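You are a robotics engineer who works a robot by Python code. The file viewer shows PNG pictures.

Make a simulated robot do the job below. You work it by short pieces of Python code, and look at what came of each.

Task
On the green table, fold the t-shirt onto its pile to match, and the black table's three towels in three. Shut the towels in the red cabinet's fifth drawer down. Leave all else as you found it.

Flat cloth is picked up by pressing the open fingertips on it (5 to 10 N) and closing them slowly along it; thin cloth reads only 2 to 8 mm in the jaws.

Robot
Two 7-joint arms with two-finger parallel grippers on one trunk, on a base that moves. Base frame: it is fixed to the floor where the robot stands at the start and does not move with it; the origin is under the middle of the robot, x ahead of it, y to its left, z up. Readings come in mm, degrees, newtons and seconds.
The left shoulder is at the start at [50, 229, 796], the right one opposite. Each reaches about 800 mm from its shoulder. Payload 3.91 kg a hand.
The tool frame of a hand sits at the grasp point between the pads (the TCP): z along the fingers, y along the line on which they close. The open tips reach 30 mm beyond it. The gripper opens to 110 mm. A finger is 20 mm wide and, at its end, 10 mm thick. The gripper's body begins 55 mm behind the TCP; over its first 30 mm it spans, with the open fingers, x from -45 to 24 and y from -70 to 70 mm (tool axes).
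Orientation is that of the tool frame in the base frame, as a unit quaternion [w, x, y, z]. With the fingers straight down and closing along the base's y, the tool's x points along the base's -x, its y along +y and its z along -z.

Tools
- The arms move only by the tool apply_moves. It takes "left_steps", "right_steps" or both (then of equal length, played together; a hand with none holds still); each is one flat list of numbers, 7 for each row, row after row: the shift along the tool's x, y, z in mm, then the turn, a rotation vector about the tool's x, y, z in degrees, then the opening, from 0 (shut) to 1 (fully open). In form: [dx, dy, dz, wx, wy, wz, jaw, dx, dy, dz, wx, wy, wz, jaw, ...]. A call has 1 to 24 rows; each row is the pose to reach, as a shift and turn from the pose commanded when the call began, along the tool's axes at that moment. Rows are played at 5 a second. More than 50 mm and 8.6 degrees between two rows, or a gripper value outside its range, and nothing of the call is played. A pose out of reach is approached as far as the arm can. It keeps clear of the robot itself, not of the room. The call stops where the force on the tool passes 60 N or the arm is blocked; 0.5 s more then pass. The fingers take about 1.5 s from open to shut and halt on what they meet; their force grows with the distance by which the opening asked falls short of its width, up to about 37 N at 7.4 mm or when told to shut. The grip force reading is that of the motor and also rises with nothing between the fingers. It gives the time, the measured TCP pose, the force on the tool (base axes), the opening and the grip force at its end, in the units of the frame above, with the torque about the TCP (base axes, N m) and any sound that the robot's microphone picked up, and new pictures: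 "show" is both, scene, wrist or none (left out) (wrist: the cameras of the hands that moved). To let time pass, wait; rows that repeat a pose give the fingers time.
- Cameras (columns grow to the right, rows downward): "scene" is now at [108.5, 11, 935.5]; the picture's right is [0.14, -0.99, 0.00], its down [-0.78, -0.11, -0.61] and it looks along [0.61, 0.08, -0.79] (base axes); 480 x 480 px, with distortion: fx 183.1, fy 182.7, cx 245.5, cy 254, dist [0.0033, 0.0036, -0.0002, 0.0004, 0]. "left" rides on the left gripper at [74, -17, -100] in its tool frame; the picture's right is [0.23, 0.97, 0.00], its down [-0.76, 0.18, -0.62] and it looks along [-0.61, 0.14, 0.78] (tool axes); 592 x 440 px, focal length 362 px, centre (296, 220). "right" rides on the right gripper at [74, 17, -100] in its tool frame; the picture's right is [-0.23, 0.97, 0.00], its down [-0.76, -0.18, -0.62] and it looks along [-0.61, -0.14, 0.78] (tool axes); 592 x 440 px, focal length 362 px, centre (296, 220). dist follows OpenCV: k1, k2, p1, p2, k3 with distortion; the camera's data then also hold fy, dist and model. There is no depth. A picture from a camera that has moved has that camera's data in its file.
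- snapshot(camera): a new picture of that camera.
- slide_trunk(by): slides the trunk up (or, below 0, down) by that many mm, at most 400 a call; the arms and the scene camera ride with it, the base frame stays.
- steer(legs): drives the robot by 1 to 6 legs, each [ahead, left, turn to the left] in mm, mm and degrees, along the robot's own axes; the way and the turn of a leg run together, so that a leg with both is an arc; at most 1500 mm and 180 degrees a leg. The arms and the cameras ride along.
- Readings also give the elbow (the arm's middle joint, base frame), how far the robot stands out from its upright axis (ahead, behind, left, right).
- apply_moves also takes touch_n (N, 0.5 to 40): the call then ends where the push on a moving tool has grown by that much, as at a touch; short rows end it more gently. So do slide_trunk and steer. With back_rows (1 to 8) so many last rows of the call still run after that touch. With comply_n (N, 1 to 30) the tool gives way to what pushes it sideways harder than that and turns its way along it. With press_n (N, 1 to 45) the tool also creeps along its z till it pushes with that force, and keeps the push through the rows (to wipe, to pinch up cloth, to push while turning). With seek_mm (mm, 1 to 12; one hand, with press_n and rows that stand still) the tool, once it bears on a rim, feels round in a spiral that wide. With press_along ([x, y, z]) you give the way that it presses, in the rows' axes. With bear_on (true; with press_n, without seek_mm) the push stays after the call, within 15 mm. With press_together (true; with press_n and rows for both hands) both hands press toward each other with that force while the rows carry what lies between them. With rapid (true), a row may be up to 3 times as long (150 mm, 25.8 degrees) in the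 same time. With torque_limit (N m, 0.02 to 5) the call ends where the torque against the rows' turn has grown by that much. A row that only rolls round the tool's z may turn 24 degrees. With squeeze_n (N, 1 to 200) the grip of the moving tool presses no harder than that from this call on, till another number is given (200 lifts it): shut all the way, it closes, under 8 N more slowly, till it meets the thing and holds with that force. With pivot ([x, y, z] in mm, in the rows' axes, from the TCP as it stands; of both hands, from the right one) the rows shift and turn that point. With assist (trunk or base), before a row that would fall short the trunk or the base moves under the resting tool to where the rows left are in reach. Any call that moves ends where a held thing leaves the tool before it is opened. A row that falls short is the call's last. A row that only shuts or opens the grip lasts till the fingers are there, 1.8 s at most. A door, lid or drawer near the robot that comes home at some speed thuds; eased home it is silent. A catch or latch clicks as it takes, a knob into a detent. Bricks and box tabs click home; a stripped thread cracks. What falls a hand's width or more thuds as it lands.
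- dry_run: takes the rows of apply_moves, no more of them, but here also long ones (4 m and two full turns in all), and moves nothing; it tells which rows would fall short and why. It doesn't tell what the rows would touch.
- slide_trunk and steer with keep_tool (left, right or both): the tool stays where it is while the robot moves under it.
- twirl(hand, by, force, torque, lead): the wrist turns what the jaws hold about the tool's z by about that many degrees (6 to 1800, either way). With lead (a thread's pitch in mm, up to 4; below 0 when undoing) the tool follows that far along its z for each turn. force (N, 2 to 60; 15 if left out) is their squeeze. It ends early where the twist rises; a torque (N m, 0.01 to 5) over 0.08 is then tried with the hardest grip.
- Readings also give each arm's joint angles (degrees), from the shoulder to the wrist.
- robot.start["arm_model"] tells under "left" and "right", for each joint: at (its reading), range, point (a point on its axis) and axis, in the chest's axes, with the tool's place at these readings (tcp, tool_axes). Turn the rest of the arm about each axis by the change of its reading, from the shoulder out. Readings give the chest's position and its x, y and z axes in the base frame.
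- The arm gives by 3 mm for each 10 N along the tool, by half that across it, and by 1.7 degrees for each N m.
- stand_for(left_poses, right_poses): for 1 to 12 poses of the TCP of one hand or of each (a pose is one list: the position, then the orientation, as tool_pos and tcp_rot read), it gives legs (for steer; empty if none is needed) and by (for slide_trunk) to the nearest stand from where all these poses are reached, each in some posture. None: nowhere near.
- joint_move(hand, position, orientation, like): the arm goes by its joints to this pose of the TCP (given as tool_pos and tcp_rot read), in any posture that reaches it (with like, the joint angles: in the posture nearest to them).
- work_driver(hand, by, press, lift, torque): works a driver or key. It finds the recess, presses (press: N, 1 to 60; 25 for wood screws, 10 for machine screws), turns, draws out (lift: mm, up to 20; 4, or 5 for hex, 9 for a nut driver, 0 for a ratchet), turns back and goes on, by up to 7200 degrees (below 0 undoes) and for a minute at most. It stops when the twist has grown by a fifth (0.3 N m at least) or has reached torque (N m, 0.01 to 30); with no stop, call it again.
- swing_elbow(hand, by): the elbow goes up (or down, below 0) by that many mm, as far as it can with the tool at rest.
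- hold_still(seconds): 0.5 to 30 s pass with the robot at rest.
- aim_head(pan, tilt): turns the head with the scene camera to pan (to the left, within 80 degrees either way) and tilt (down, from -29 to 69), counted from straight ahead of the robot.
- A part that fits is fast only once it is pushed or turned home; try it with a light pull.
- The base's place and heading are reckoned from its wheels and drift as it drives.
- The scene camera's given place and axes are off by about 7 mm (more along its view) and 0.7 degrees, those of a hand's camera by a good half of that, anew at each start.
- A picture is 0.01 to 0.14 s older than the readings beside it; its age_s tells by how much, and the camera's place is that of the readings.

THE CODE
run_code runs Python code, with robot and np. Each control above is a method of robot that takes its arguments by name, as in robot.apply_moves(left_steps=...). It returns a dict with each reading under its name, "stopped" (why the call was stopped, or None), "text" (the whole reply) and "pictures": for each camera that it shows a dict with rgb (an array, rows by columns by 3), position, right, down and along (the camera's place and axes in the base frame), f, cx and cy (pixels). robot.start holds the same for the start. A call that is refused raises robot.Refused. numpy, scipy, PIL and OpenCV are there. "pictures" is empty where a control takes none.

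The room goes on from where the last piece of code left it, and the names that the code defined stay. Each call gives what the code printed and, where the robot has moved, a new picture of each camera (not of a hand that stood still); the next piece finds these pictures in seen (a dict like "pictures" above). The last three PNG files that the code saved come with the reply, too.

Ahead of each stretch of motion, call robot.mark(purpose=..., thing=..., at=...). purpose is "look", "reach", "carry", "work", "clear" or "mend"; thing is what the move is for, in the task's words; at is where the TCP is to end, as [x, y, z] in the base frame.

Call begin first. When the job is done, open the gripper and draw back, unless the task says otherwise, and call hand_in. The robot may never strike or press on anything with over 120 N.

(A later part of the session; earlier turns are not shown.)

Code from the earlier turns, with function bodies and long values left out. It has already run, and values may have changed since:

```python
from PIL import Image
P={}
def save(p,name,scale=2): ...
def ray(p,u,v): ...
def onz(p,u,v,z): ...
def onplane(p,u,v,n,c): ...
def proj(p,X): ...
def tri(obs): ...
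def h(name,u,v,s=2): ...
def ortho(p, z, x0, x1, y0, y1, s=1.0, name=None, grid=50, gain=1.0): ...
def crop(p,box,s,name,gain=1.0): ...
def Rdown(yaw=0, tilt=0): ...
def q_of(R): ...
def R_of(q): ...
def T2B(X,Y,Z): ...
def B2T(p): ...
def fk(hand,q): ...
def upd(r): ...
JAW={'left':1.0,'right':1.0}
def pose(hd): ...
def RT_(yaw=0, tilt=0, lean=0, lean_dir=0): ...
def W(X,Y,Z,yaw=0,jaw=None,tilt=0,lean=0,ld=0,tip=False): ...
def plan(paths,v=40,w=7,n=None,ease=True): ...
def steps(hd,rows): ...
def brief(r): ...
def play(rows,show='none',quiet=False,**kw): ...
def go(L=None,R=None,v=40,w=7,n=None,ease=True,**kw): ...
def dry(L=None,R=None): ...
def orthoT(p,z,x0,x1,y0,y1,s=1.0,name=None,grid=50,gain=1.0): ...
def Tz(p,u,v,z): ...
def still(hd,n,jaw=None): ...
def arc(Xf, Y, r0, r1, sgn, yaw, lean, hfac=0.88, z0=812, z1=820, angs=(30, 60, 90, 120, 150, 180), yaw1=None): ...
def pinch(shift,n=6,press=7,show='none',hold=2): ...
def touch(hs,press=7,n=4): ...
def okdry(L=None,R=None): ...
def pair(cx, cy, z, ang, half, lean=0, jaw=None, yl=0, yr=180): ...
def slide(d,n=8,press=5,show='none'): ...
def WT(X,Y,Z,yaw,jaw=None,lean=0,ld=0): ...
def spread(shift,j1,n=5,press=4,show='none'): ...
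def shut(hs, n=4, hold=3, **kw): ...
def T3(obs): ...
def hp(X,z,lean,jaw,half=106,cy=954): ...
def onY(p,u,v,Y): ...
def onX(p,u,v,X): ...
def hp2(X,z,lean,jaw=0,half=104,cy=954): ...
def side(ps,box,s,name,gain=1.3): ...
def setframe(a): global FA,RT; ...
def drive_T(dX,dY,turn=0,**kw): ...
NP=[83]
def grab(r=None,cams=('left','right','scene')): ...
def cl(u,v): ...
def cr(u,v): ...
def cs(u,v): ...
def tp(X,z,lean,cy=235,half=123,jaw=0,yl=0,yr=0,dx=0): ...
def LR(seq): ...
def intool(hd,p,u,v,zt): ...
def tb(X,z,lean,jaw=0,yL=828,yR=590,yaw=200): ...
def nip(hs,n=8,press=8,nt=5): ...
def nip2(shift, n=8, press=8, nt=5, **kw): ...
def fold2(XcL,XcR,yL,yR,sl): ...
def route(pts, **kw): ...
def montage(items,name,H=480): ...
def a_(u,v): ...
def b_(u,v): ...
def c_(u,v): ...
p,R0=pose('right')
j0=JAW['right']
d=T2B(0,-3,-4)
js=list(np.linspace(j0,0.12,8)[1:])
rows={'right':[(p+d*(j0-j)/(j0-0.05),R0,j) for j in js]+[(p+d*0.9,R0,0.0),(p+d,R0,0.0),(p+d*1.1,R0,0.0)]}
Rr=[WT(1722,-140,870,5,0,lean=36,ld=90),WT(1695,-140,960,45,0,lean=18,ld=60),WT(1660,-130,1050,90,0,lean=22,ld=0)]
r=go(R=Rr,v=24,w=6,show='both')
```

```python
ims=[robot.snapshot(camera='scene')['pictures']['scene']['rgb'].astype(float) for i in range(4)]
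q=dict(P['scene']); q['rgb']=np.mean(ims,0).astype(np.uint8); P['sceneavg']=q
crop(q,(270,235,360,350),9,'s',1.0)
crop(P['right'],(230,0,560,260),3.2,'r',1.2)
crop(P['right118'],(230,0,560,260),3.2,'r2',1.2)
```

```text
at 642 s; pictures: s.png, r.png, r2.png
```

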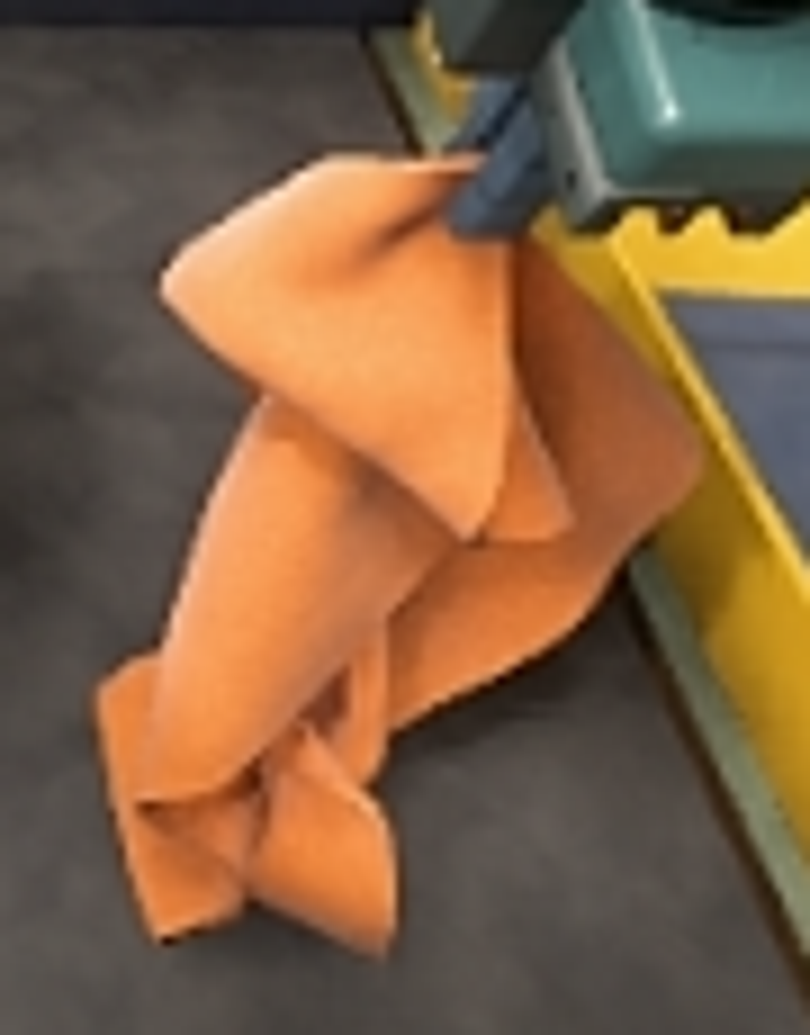

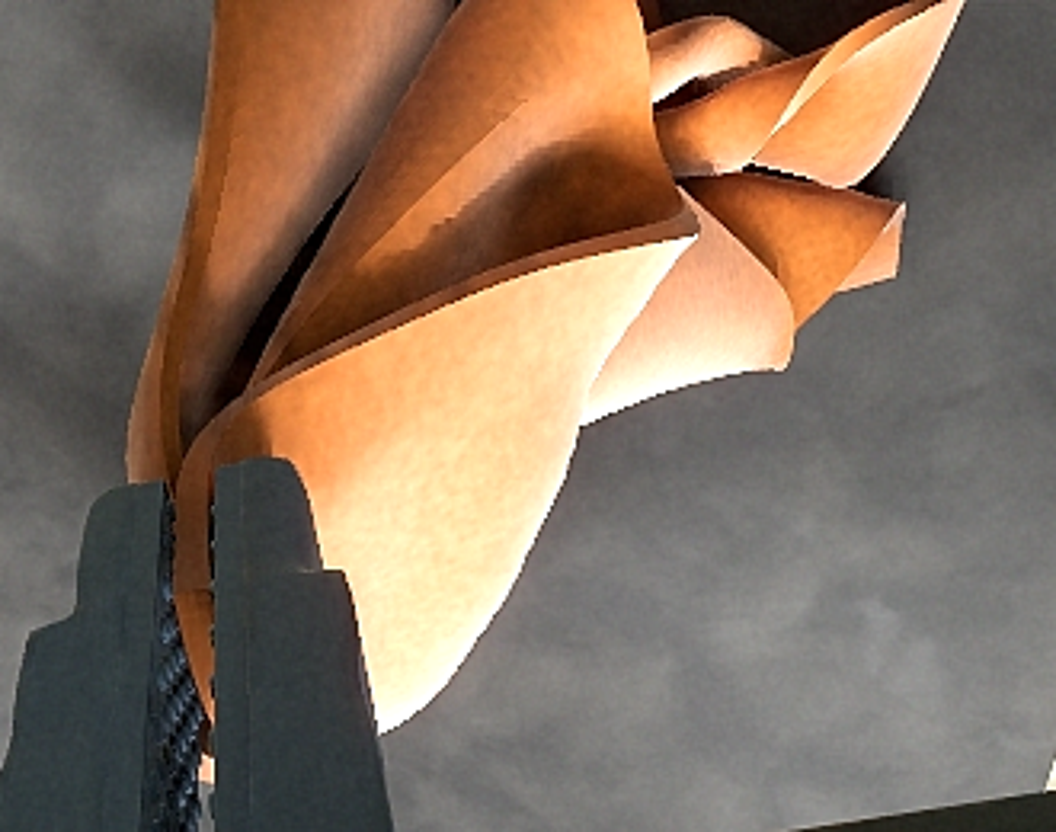

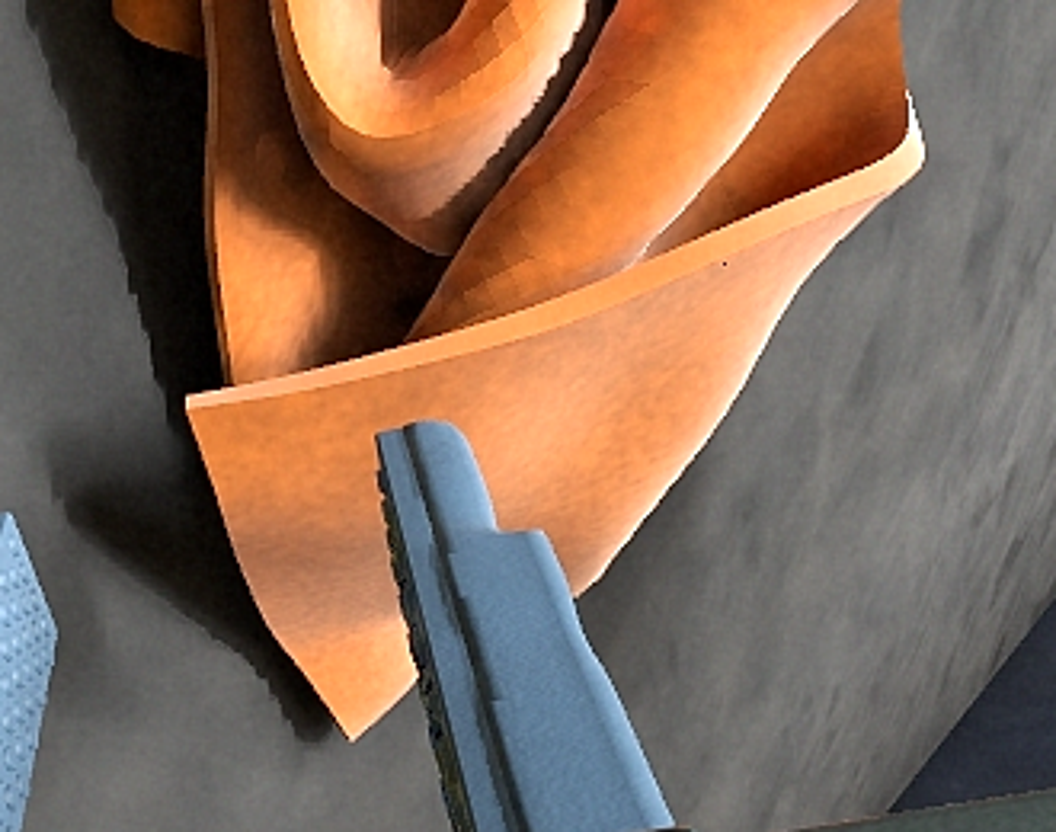

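```python
o1,w1=ray(P['right'],230+175/3.2,470/3.2); _,w2=ray(P['right'],230+215/3.2,0)
n=np.cross(w1,w2); n/=np.linalg.norm(n)
p,R=pose('right'); tip=p+30*R[:,2]
for uv in [(700,470),(640,345),(530,240),(600,610),(390,730)]:
    o,w=ray(P['scene'],270+uv[0]/9,235+uv[1]/9)
    X=o+w*((o1-o)@n)/(w@n); print(uv,B2T(X),np.linalg.norm(X-tip).round(),(R.T@(X-p)).round())
print(B2T(tip), T3([(P['scene'],270+470/9,235+535/9),(P['right'],230+695/3.2,235/3.2)]))
print(proj(P['scene'],tip), (proj(P['scene'],tip)-[270,235])*9)
crop(P['scene118'],(240,240,360,360),7,'s')
for k in ['right117','right116','right115']:
    if k in P: print(k,B2T(P[k]['position']))
save(P['right116'],'r',1.6)
```

```text
(700, 470) [1672.1 -236.4  934.2] 157.0 [106.  33. 141.]
(640, 345) [1662.7 -191.1 1001. ] 78.0 [61. 16. 76.]
(530, 240) [1662.9 -146.3 1042.8] 18.0 [16.  1. 37.]
(600, 610) [1714.1 -260.1  803.5] 283.0 [130.  43. 278.]
(390, 730) [1801.4 -251.6  586. ] 499.0 [121.  44. 513.]
[1661.  -129.8 1049.5] (array([1611., -132.,  973.]), [2.5, 2.5])
[[323.4 260.2]] [[480.7 226.7]]
right117 [1654.8 -254.   942.4]
right116 [1646.7 -299.1 1138.3]
right115 [ 672.8 -655.9 1138.3]
at 642 s; pictures: s.png, r.png
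```

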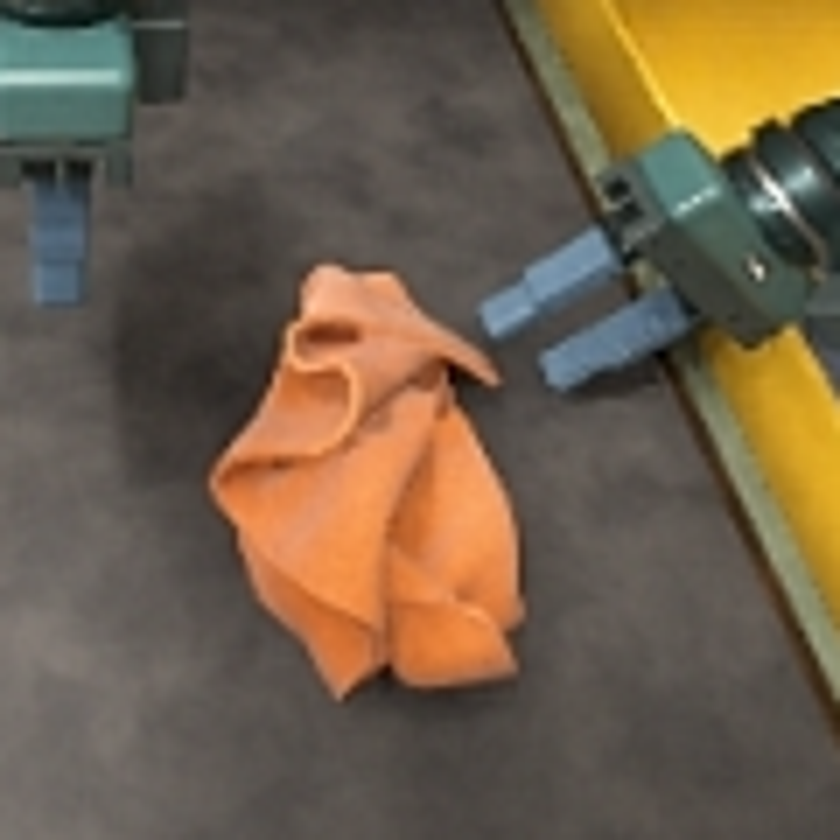

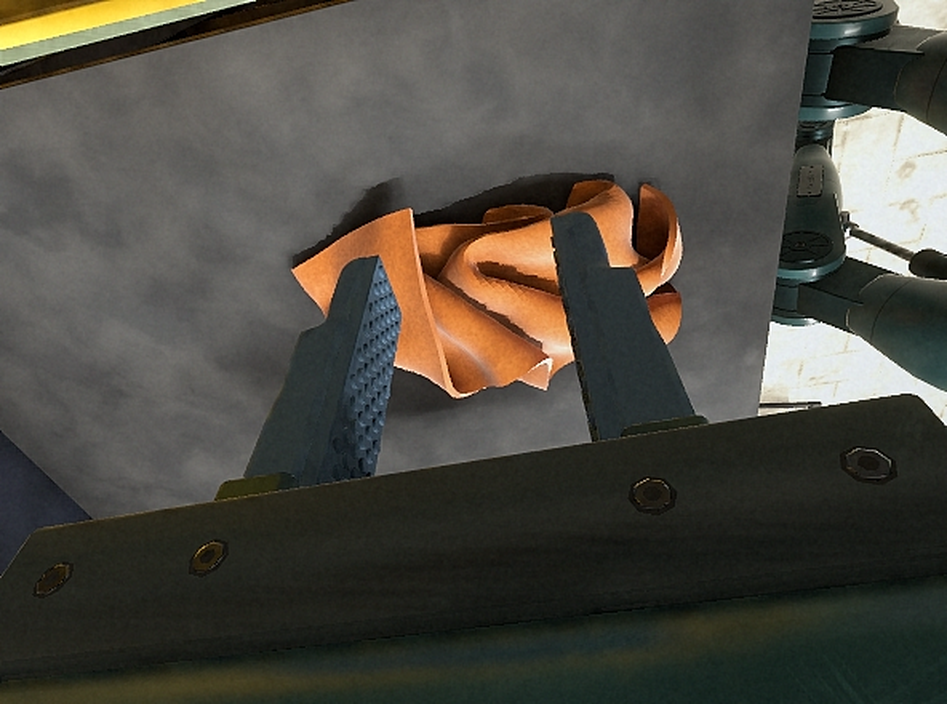

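```python
Rr=[WT(1660,-128,1065,30,0,lean=22,ld=0),WT(1660,-126,1080,-30,0,lean=22,ld=0),WT(1660,-125,1085,-85,0,lean=22,ld=0)]
Ll=[WT(1662,85,972,-90,0.4,lean=18,ld=-90),WT(1652,100,968,-90,0.45,lean=40,ld=-90),WT(1640,100,965,-90,0.5,lean=60,ld=-90)]
print(okdry(Ll,Rr))
robot.mark(purpose='reach',thing='orange towel, second corner',at=[float(x) for x in Ll[-1][0]])
r=go(Ll,Rr,v=30,w=7,show='both')
grab(r)
save(P['right'],'r',1.6); crop(P['scene'],(200,180,380,360),5,'s'); save(P['left'],'l',1.6)
```

```text
True
left T [1639.9  125.7  980.6] F [-0.3, 0.2, -1.6] gap 55.9 grip 0.0 q [ 51  43 -58 100 109 -55 -55] elb [1425.  499. 1046.]
right T [1648.7 -124.8 1112.2] F [0.0, -0.1, -0.5] gap 3.8 grip 37.3 q [  83   47  -62  115   74 -103  146] elb [1455. -373. 1170.]
t 647.9 stopped: None ["left joints allow a turn about the tool's z of: [120.0, -260.0]", "right joints allow a turn about the tool's z of: [30.0, -320.0]", 'stops so far: 2']
pics 122
at 648 s; pictures: scene, right, left, r.png, s.png, l.png
```

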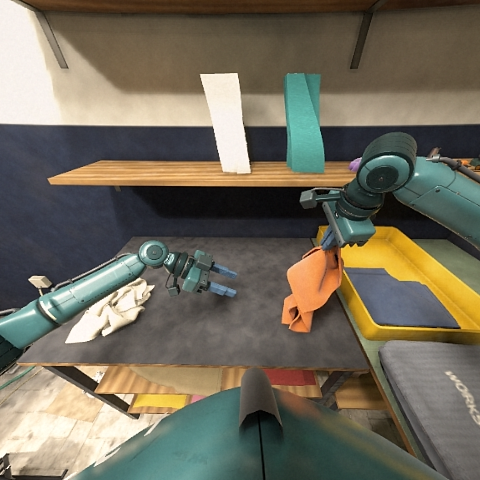

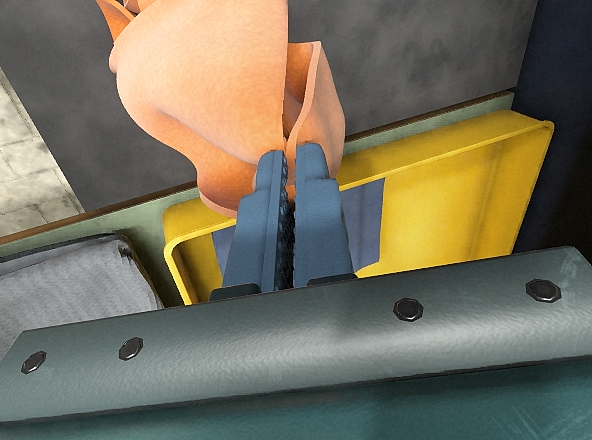

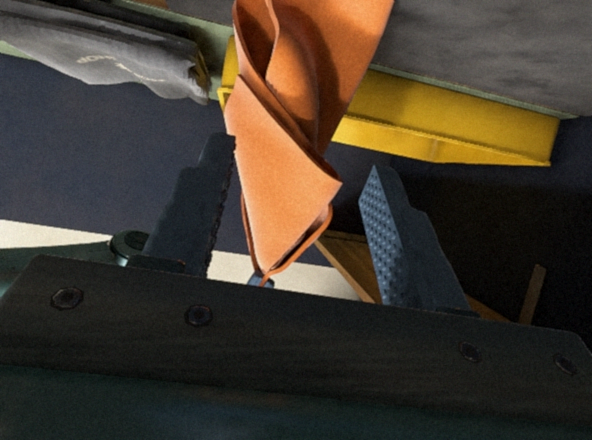

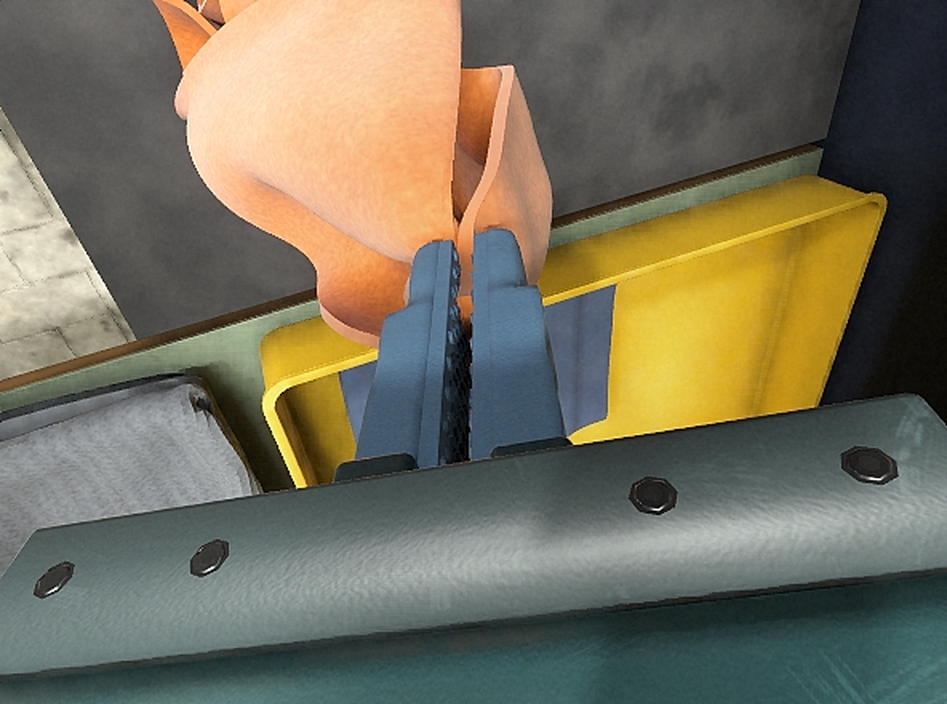

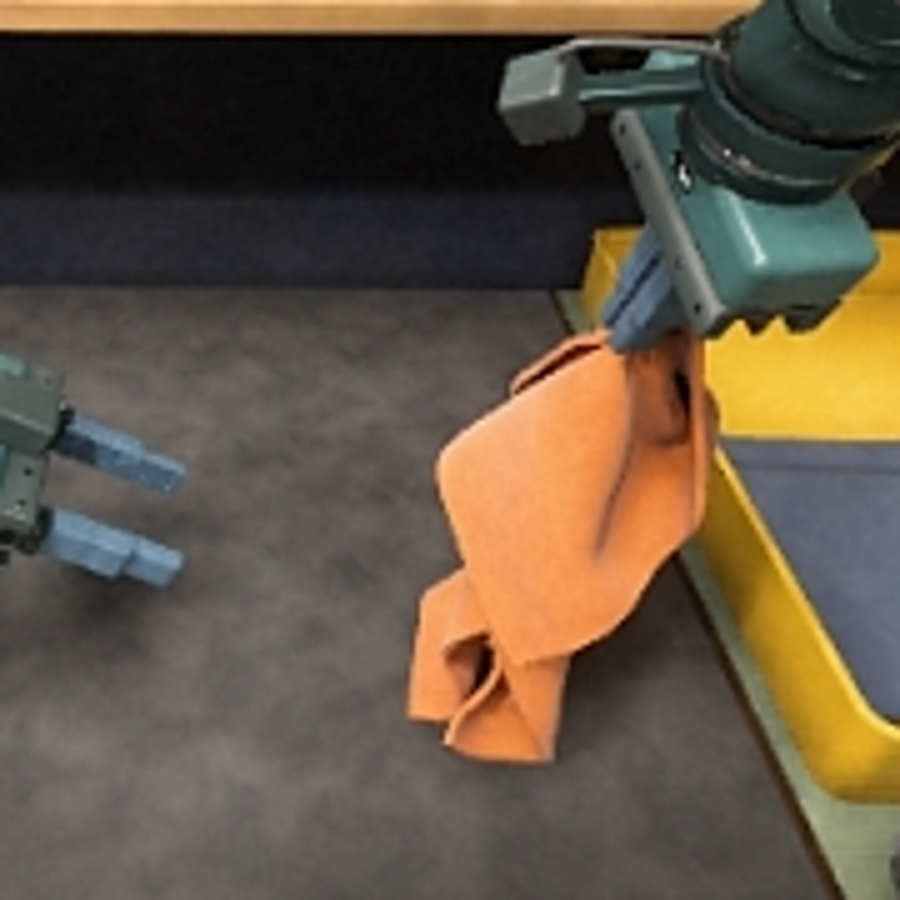

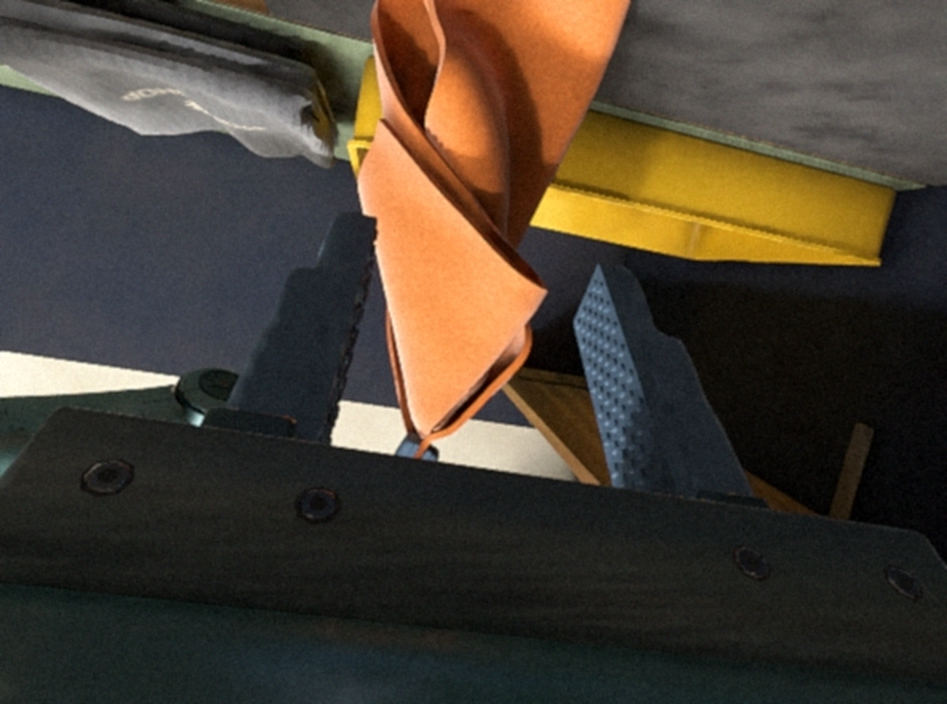

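```python
ims=[robot.snapshot(camera='left')['pictures']['left']['rgb'].astype(float) for i in range(4)]
q=dict(P['left']); q['rgb']=np.mean(ims,0).astype(np.uint8); P['leftavg']=q
Image.fromarray(np.clip(q['rgb']*1.25,0,255).astype(np.uint8)).crop((200,0,410,300)).rotate(180).resize((840,1200),Image.BICUBIC).save('l.png')
ims=[robot.snapshot(camera='scene')['pictures']['scene']['rgb'].astype(float) for i in range(4)]
q=dict(P['scene']); q['rgb']=np.mean(ims,0).astype(np.uint8); P['sceneavg']=q
crop(q,(270,235,360,350),9,'s',1.0)
print(T3([(P['left'],341,183),(P['scene'],287.6,272.5)]), T3([(P['left'],239,75),(P['scene'],302.5,312.5)]))
print(T3([(P['left'],330,204),(P['scene'],302.3,258),(P['right'],320,42)]))
```

```text
(array([1698.,  -56.,  971.]), [0.7, 0.7]) (array([1600.,  -89.,  900.]), [6.2, 6.2])
(array([1711., -100., 1002.]), [10.9, 10.2, 0.9])
at 649 s; pictures: l.png, s.png
```

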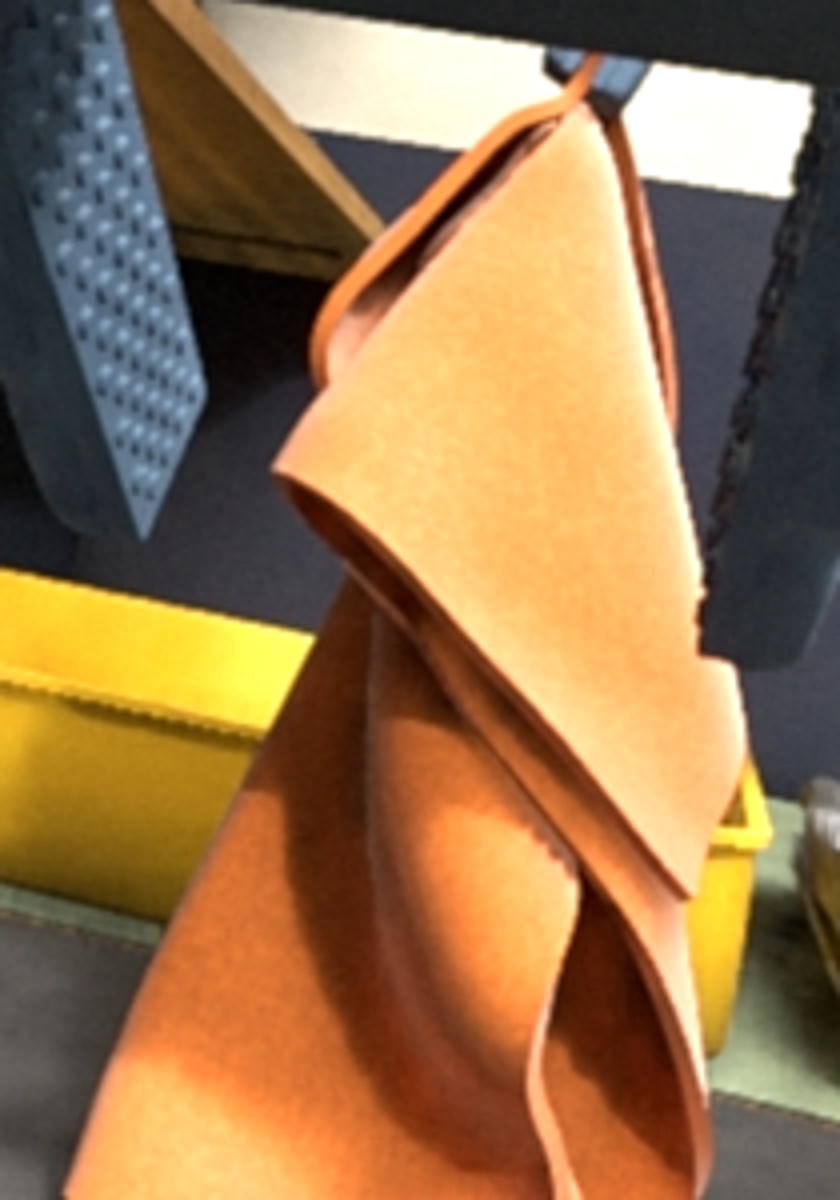

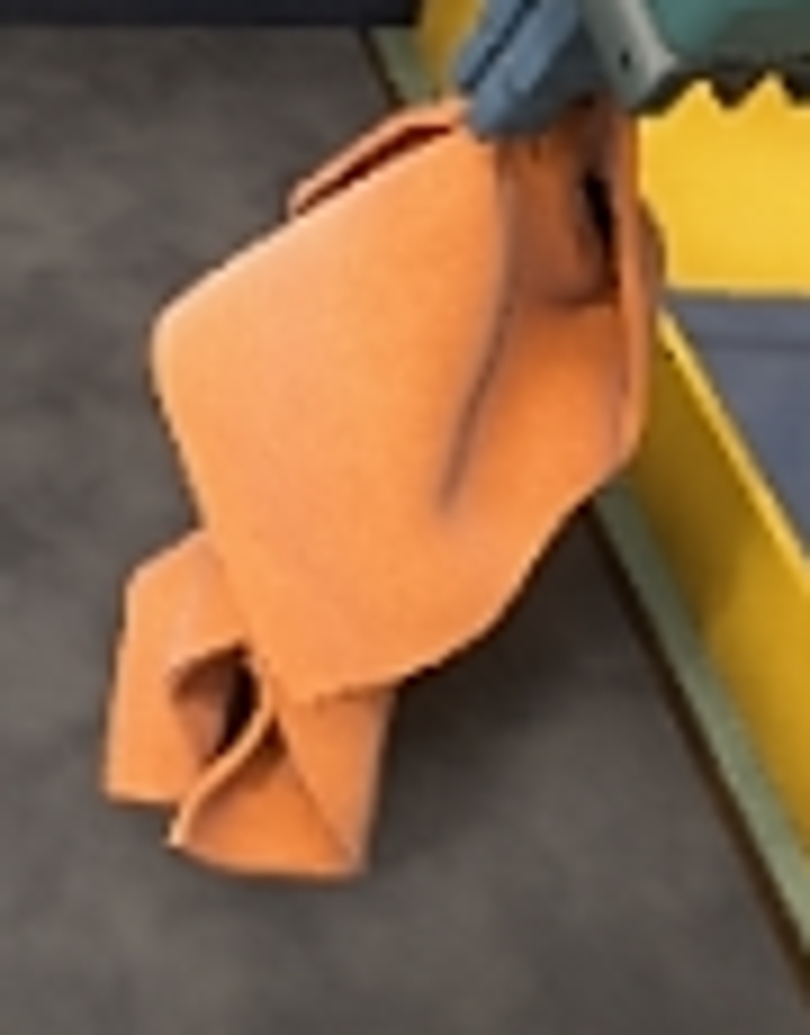

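```python
def lr(u,v): return (410-u/4,300-v/4)
def sc(u,v): return (270+u/9,235+v/9)
P2=T2B(1600,-89,900)
print(proj(P['right'],P2),proj(P['right'],T2B(1698,-56,971)))
from PIL import ImageDraw
def epi(pa,uv,pb,d0=100,d1=700):
    o,w=ray(pa,*uv); ds=np.linspace(d0,d1,121); X=o+np.outer(ds,w/np.linalg.norm(w)); return proj(pb,X),X
def showepi(pa,uvs,pb,box,s,name,gain=1.0,**kw):
    im=Image.fromarray(np.clip(pb['rgb'].astype(float)*gain,0,255).astype(np.uint8)).crop(box); im=im.resize((int(im.width*s),int(im.height*s)),Image.BICUBIC); d=ImageDraw.Draw(im)
    for i,uv in enumerate(uvs):
        q,X=epi(pa,uv,pb,**kw); q=(q[q[:,0]>-999]-box[:2])*s
        d.line([tuple(x) for x in q],fill=['red','lime','cyan','blue','magenta','yellow'][i%6],width=1)
    im.save(name+'.png')
pts=[lr(692,897),lr(745,740),lr(725,660),lr(480,655),lr(705,1150),lr(530,1070)]
showepi(P['left'],pts,P['sceneavg'],(270,235,360,350),9,'s')
showepi(P['left'],pts,P['right'],(60,0,360,240),3.5,'r')
```

```text
[[112.8  38.2]] [[265.9 -47.3]]
at 649 s; pictures: s.png, r.png
```

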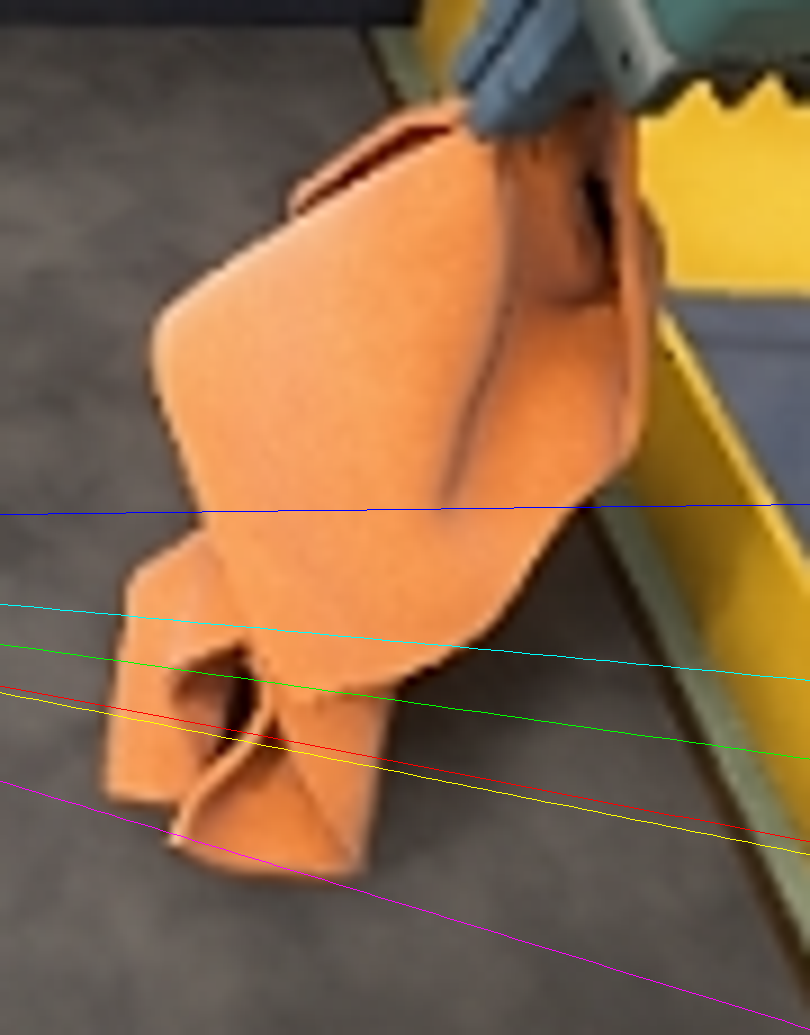

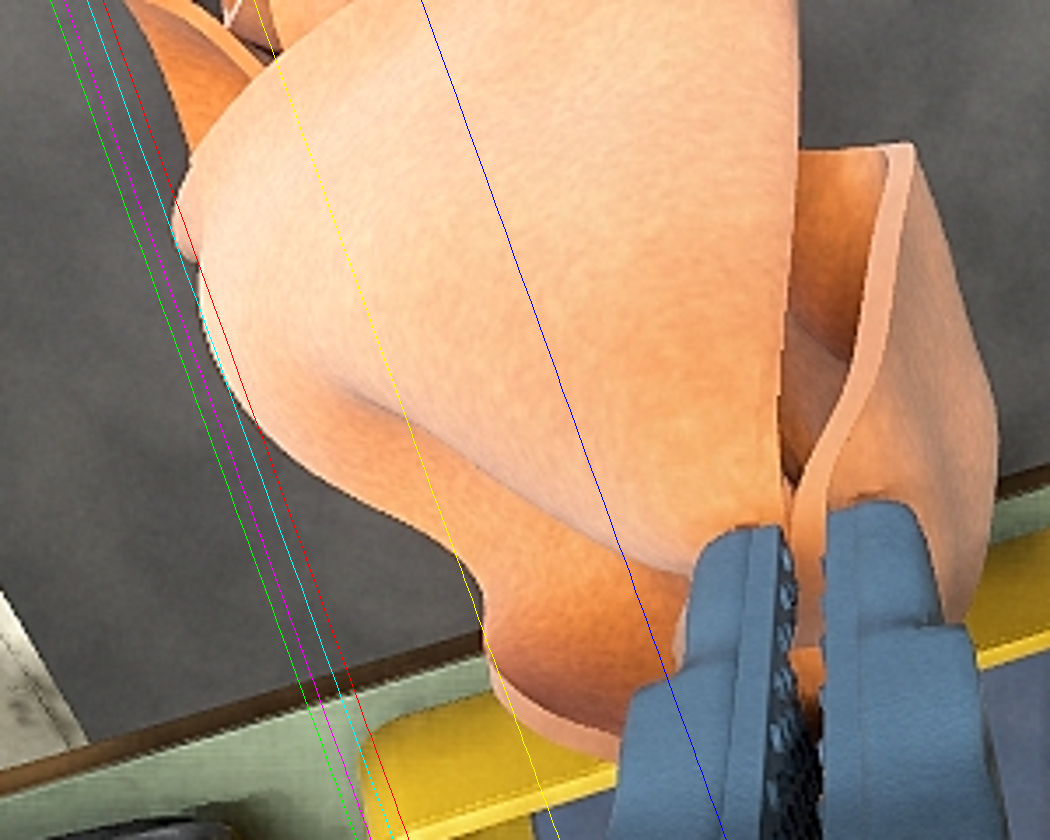

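```python
def rc(u,v): return (60+u/3.5,v/3.5)
def curve3(pa,ca,pb,cb):
    # for each point of curve ca (camera pa) the 3-D point on the polyline cb (camera pb)
    cb=np.array(cb,float); cbd=np.concatenate([np.linspace(cb[i],cb[i+1],30) for i in range(len(cb)-1)])
    out=[]
    for uv in ca:
        best=None
        for q in cbd:
            X,e=tri([(pa,*uv),(pb,*q)])
            if best is None or sum(e)<best[0]: best=(sum(e),X)
        out.append(np.r_[B2T(best[1]),best[0]])
    return np.array(out).round(0)
# scene offset from known points
for X,uv in [(tri([(P['left'],*lr(692,897)),(P['right'],*rc(190,160))])[0],sc(300,705)),(tri([(P['left'],*lr(318,360)),(P['right'],*rc(905,148))])[0],sc(292,205))]:
    print(B2T(X),proj(P['scene'],X),uv)
print('short hem',curve3(P['left'],[lr(692,897),lr(715,820),lr(745,740),lr(738,680)],P['scene'],[sc(300,705+25),sc(400,680+25),sc(490,620+25),sc(560,525+25),sc(635,450+25)]))
print('inner hem',curve3(P['left'],[lr(420,635),lr(500,740),lr(580,860),lr(650,970),lr(690,1080),lr(705,1150)],P['right'],[rc(130,-40),rc(180,10),rc(260,75),rc(300,120)]))
print('inner hem',curve3(P['left'],[lr(580,860),lr(650,970),lr(690,1080),lr(705,1150)],P['scene'],[sc(175,845+25),sc(200,790+25),sc(265,720+25),sc(260,670+25)]))
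```

```text
[1596.1  -94.1  896.3] [[304.2 317. ]] (303.3333333333333, 313.3333333333333)
[1707.9 -100.8 1001. ] [[303.7 262.2]] (302.44444444444446, 257.77777777777777)
short hem [[1595.  -91.  898.    4.]
 [1591.  -97.  913.    0.]
 [1586. -113.  931.    0.]
 [1589. -125.  943.    0.]]
inner hem [[1643.  -83.  941.   42.]
 [1632.  -87.  922.   20.]
 [1619.  -85.  900.    0.]
 [1602.  -60.  888.    0.]
 [1596.  -60.  869.   11.]
 [1593.  -61.  857.   15.]]
inner hem [[1616.  -84.  898.    9.]
 [1600.  -82.  882.    0.]
 [1590.  -66.  867.    0.]
 [1585.  -61.  857.    0.]]
at 649 s; pictures: none, as the robot has not moved
```

```python
robot.mark(purpose='carry',thing='orange towel',at=[float(x) for x in pose('right')[0]+[0,0,92]])
r=upd(robot.slide_trunk(by=92)); brief(r)
def avg(cam,n=4):
    ps=[robot.snapshot(camera=cam)['pictures'][cam] for i in range(n)]
    q=dict(ps[-1]); q['rgb']=np.mean([p['rgb'].astype(float) for p in ps],0).astype(np.uint8); P[cam]=q; P[cam+str(NP[0])]=q; return q
grab(); avg('left'); avg('scene')
Image.fromarray(np.clip(P['left']['rgb']*1.25,0,255).astype(np.uint8)).crop((170,0,440,300)).rotate(180).resize((945,1050),Image.BICUBIC).save('l.png')
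crop(P['scene'],(270,235,360,350),9,'s',1.0); save(P['right'],'r',1.6)
```

```text
left T [1640.   126.6 1071.4] F [0.2, 0.4, -1.2] gap 55.9 grip 0.1 q [ 51  43 -58 100 109 -55 -55] elb [1425.  499. 1139.]
right T [1648.9 -125.4 1203.1] F [-0.1, 0.1, -0.3] gap 3.8 grip 37.2 q [  84   47  -63  115   75 -103  146] elb [1455. -374. 1264.]
t 650.3 stopped: None ['stops so far: 2']
pics 123
at 653 s; pictures: scene, right, left, l.png, s.png, r.png
```

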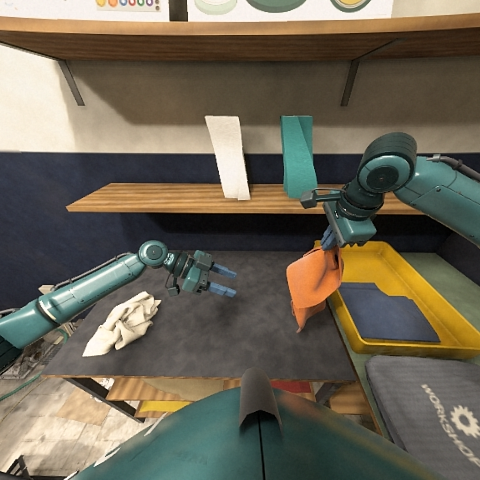

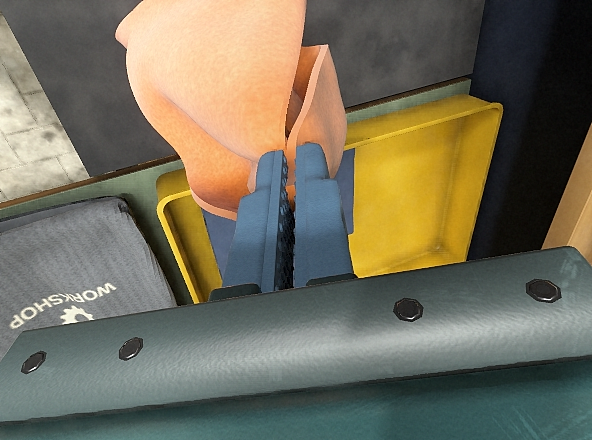

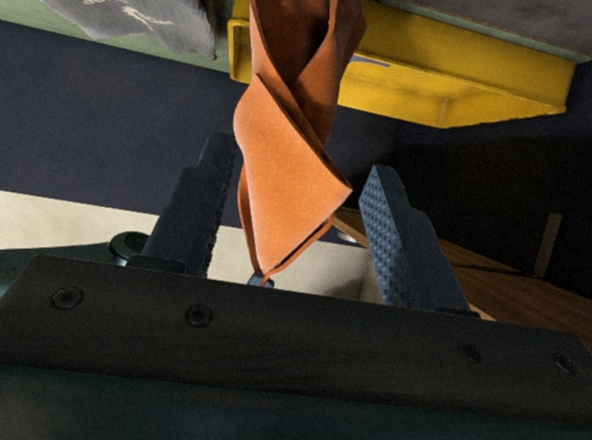

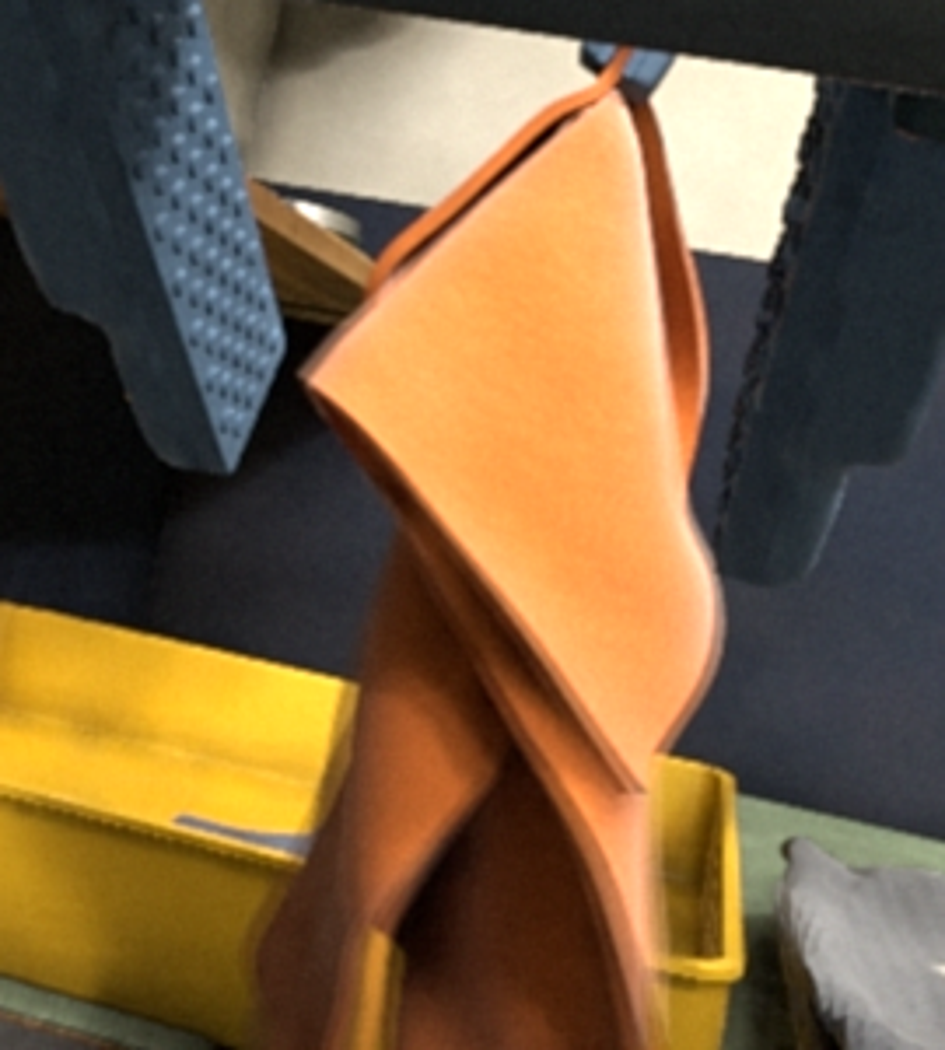

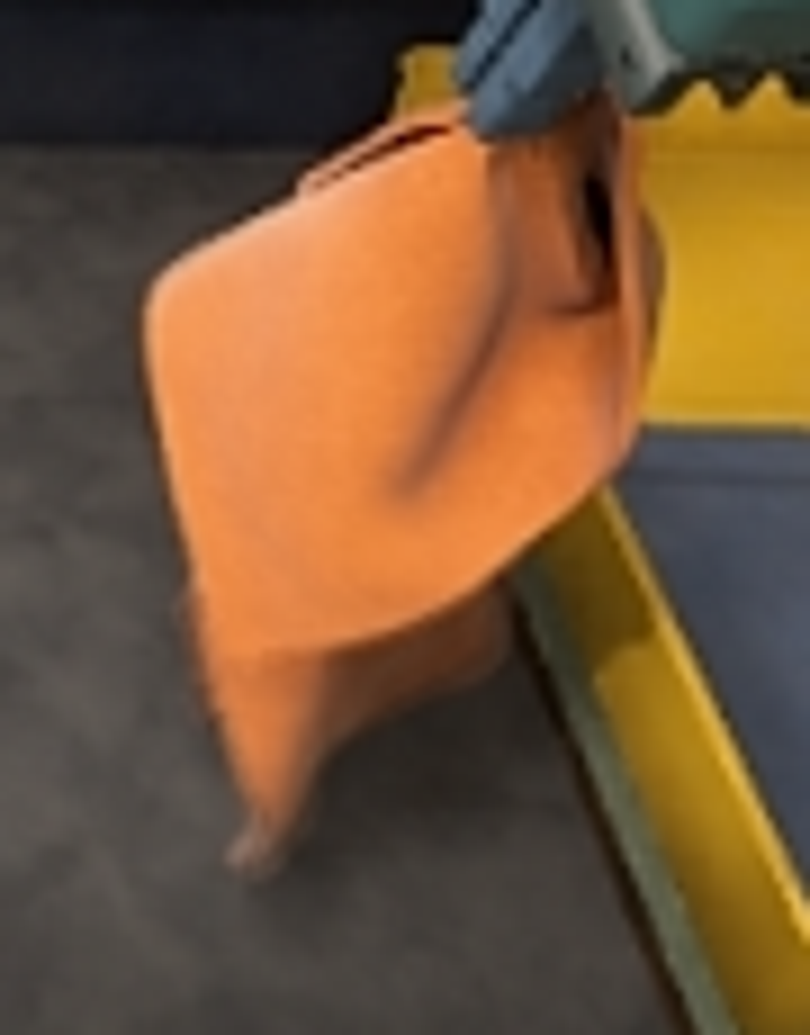

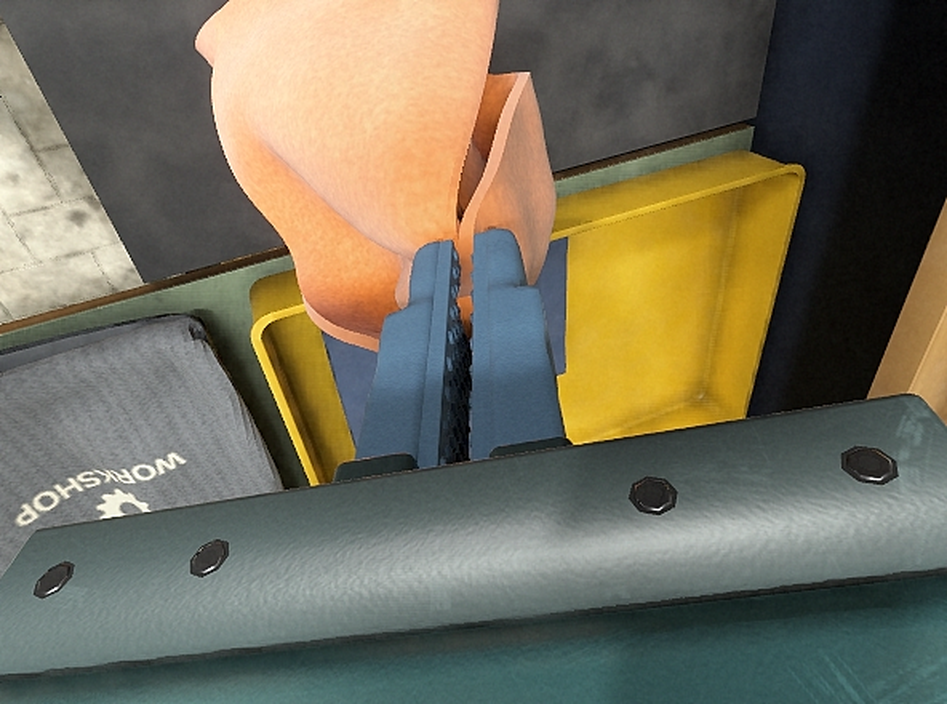

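```python
Rr=[WT(1645,-110,1185,-10,0,lean=22,ld=0),WT(1622,-85,1190,70,0,lean=22,ld=0),WT(1600,-60,1190,150,0,lean=22,ld=0)]
Ll=[WT(1638,112,1040,-87,0.45,lean=68,ld=-87),WT(1634,120,1025,-84,0.42,lean=77,ld=-84),WT(1632,110,1015,-80,0.4,lean=86,ld=-80)]
print(okdry(Ll[:2],Rr[:2]))
print(robot.dry_run(right_steps=steps('right',[(p,R,0.5) for p,R,j in Rr]),left_steps=steps('left',[(p,R,0.5) for p,R,j in Ll]))['text'])
```

```text
True
right hand would fall short: row 3 (row 3: joint 3, 7 at its end (1 is at the shoulder); short by 12.0 mm and 101.0 degrees; another posture of the arm reaches the last pose; with assist the robot looks for a place from which the rows are in reach)
at 657 s; pictures: scene
```

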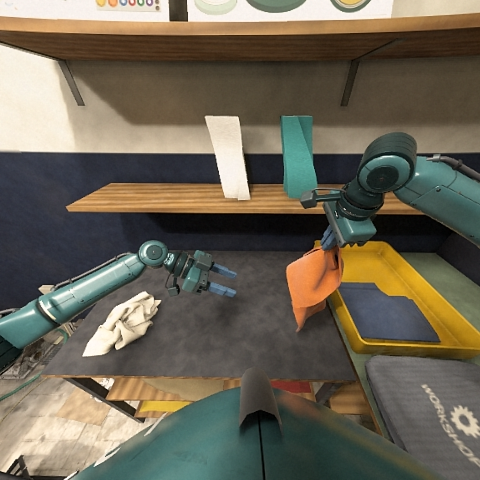

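```python
print(okdry(R=Rr[:2]+[WT(1600,-60,1190,90,0,lean=22,ld=0)]))
robot.mark(purpose='reach',thing='orange towel, second corner',at=[float(x) for x in Ll[-1][0]])
r=go(Ll,Rr,v=30,w=7)
robot.hold_still(seconds=1.5)
grab(); avg('left',2); avg('scene',2)
def up(p,box,s,name,gain=1.25):
    im=Image.fromarray(np.clip(p['rgb']*gain,0,255).astype(np.uint8)).crop(box).rotate(180); im.resize((int(im.width*s),int(im.height*s)),Image.BICUBIC).save(name+'.png')
up(P['left'],(0,0,592,440),1.8,'l')
crop(P['scene'],(200,200,360,360),6,'s',1.0); save(P['right'],'r',1.6)
```

```text
True
left T [1626.6  139.8 1017. ] F [-1.3, 0.9, -2.9] gap 43.7 grip 0.1 q [ 22  40 -41  96 130 -45 -89] elb [1341.  487. 1057.]
right T [1589.   -60.1 1217.6] F [0.2, -0.2, -0.2] gap 2.7 grip 36.5 q [  97   41  -74  124   84 -101  -69] elb [1476. -348. 1316.]
t 665.1 stopped: None ["left joints allow a turn about the tool's z of: [90.0, -280.0]", "right joints allow a turn about the tool's z of: [240.0, -100.0]", 'stops so far: 2']
pics 124
at 667 s; pictures: scene, right, left, l.png, s.png, r.png
```

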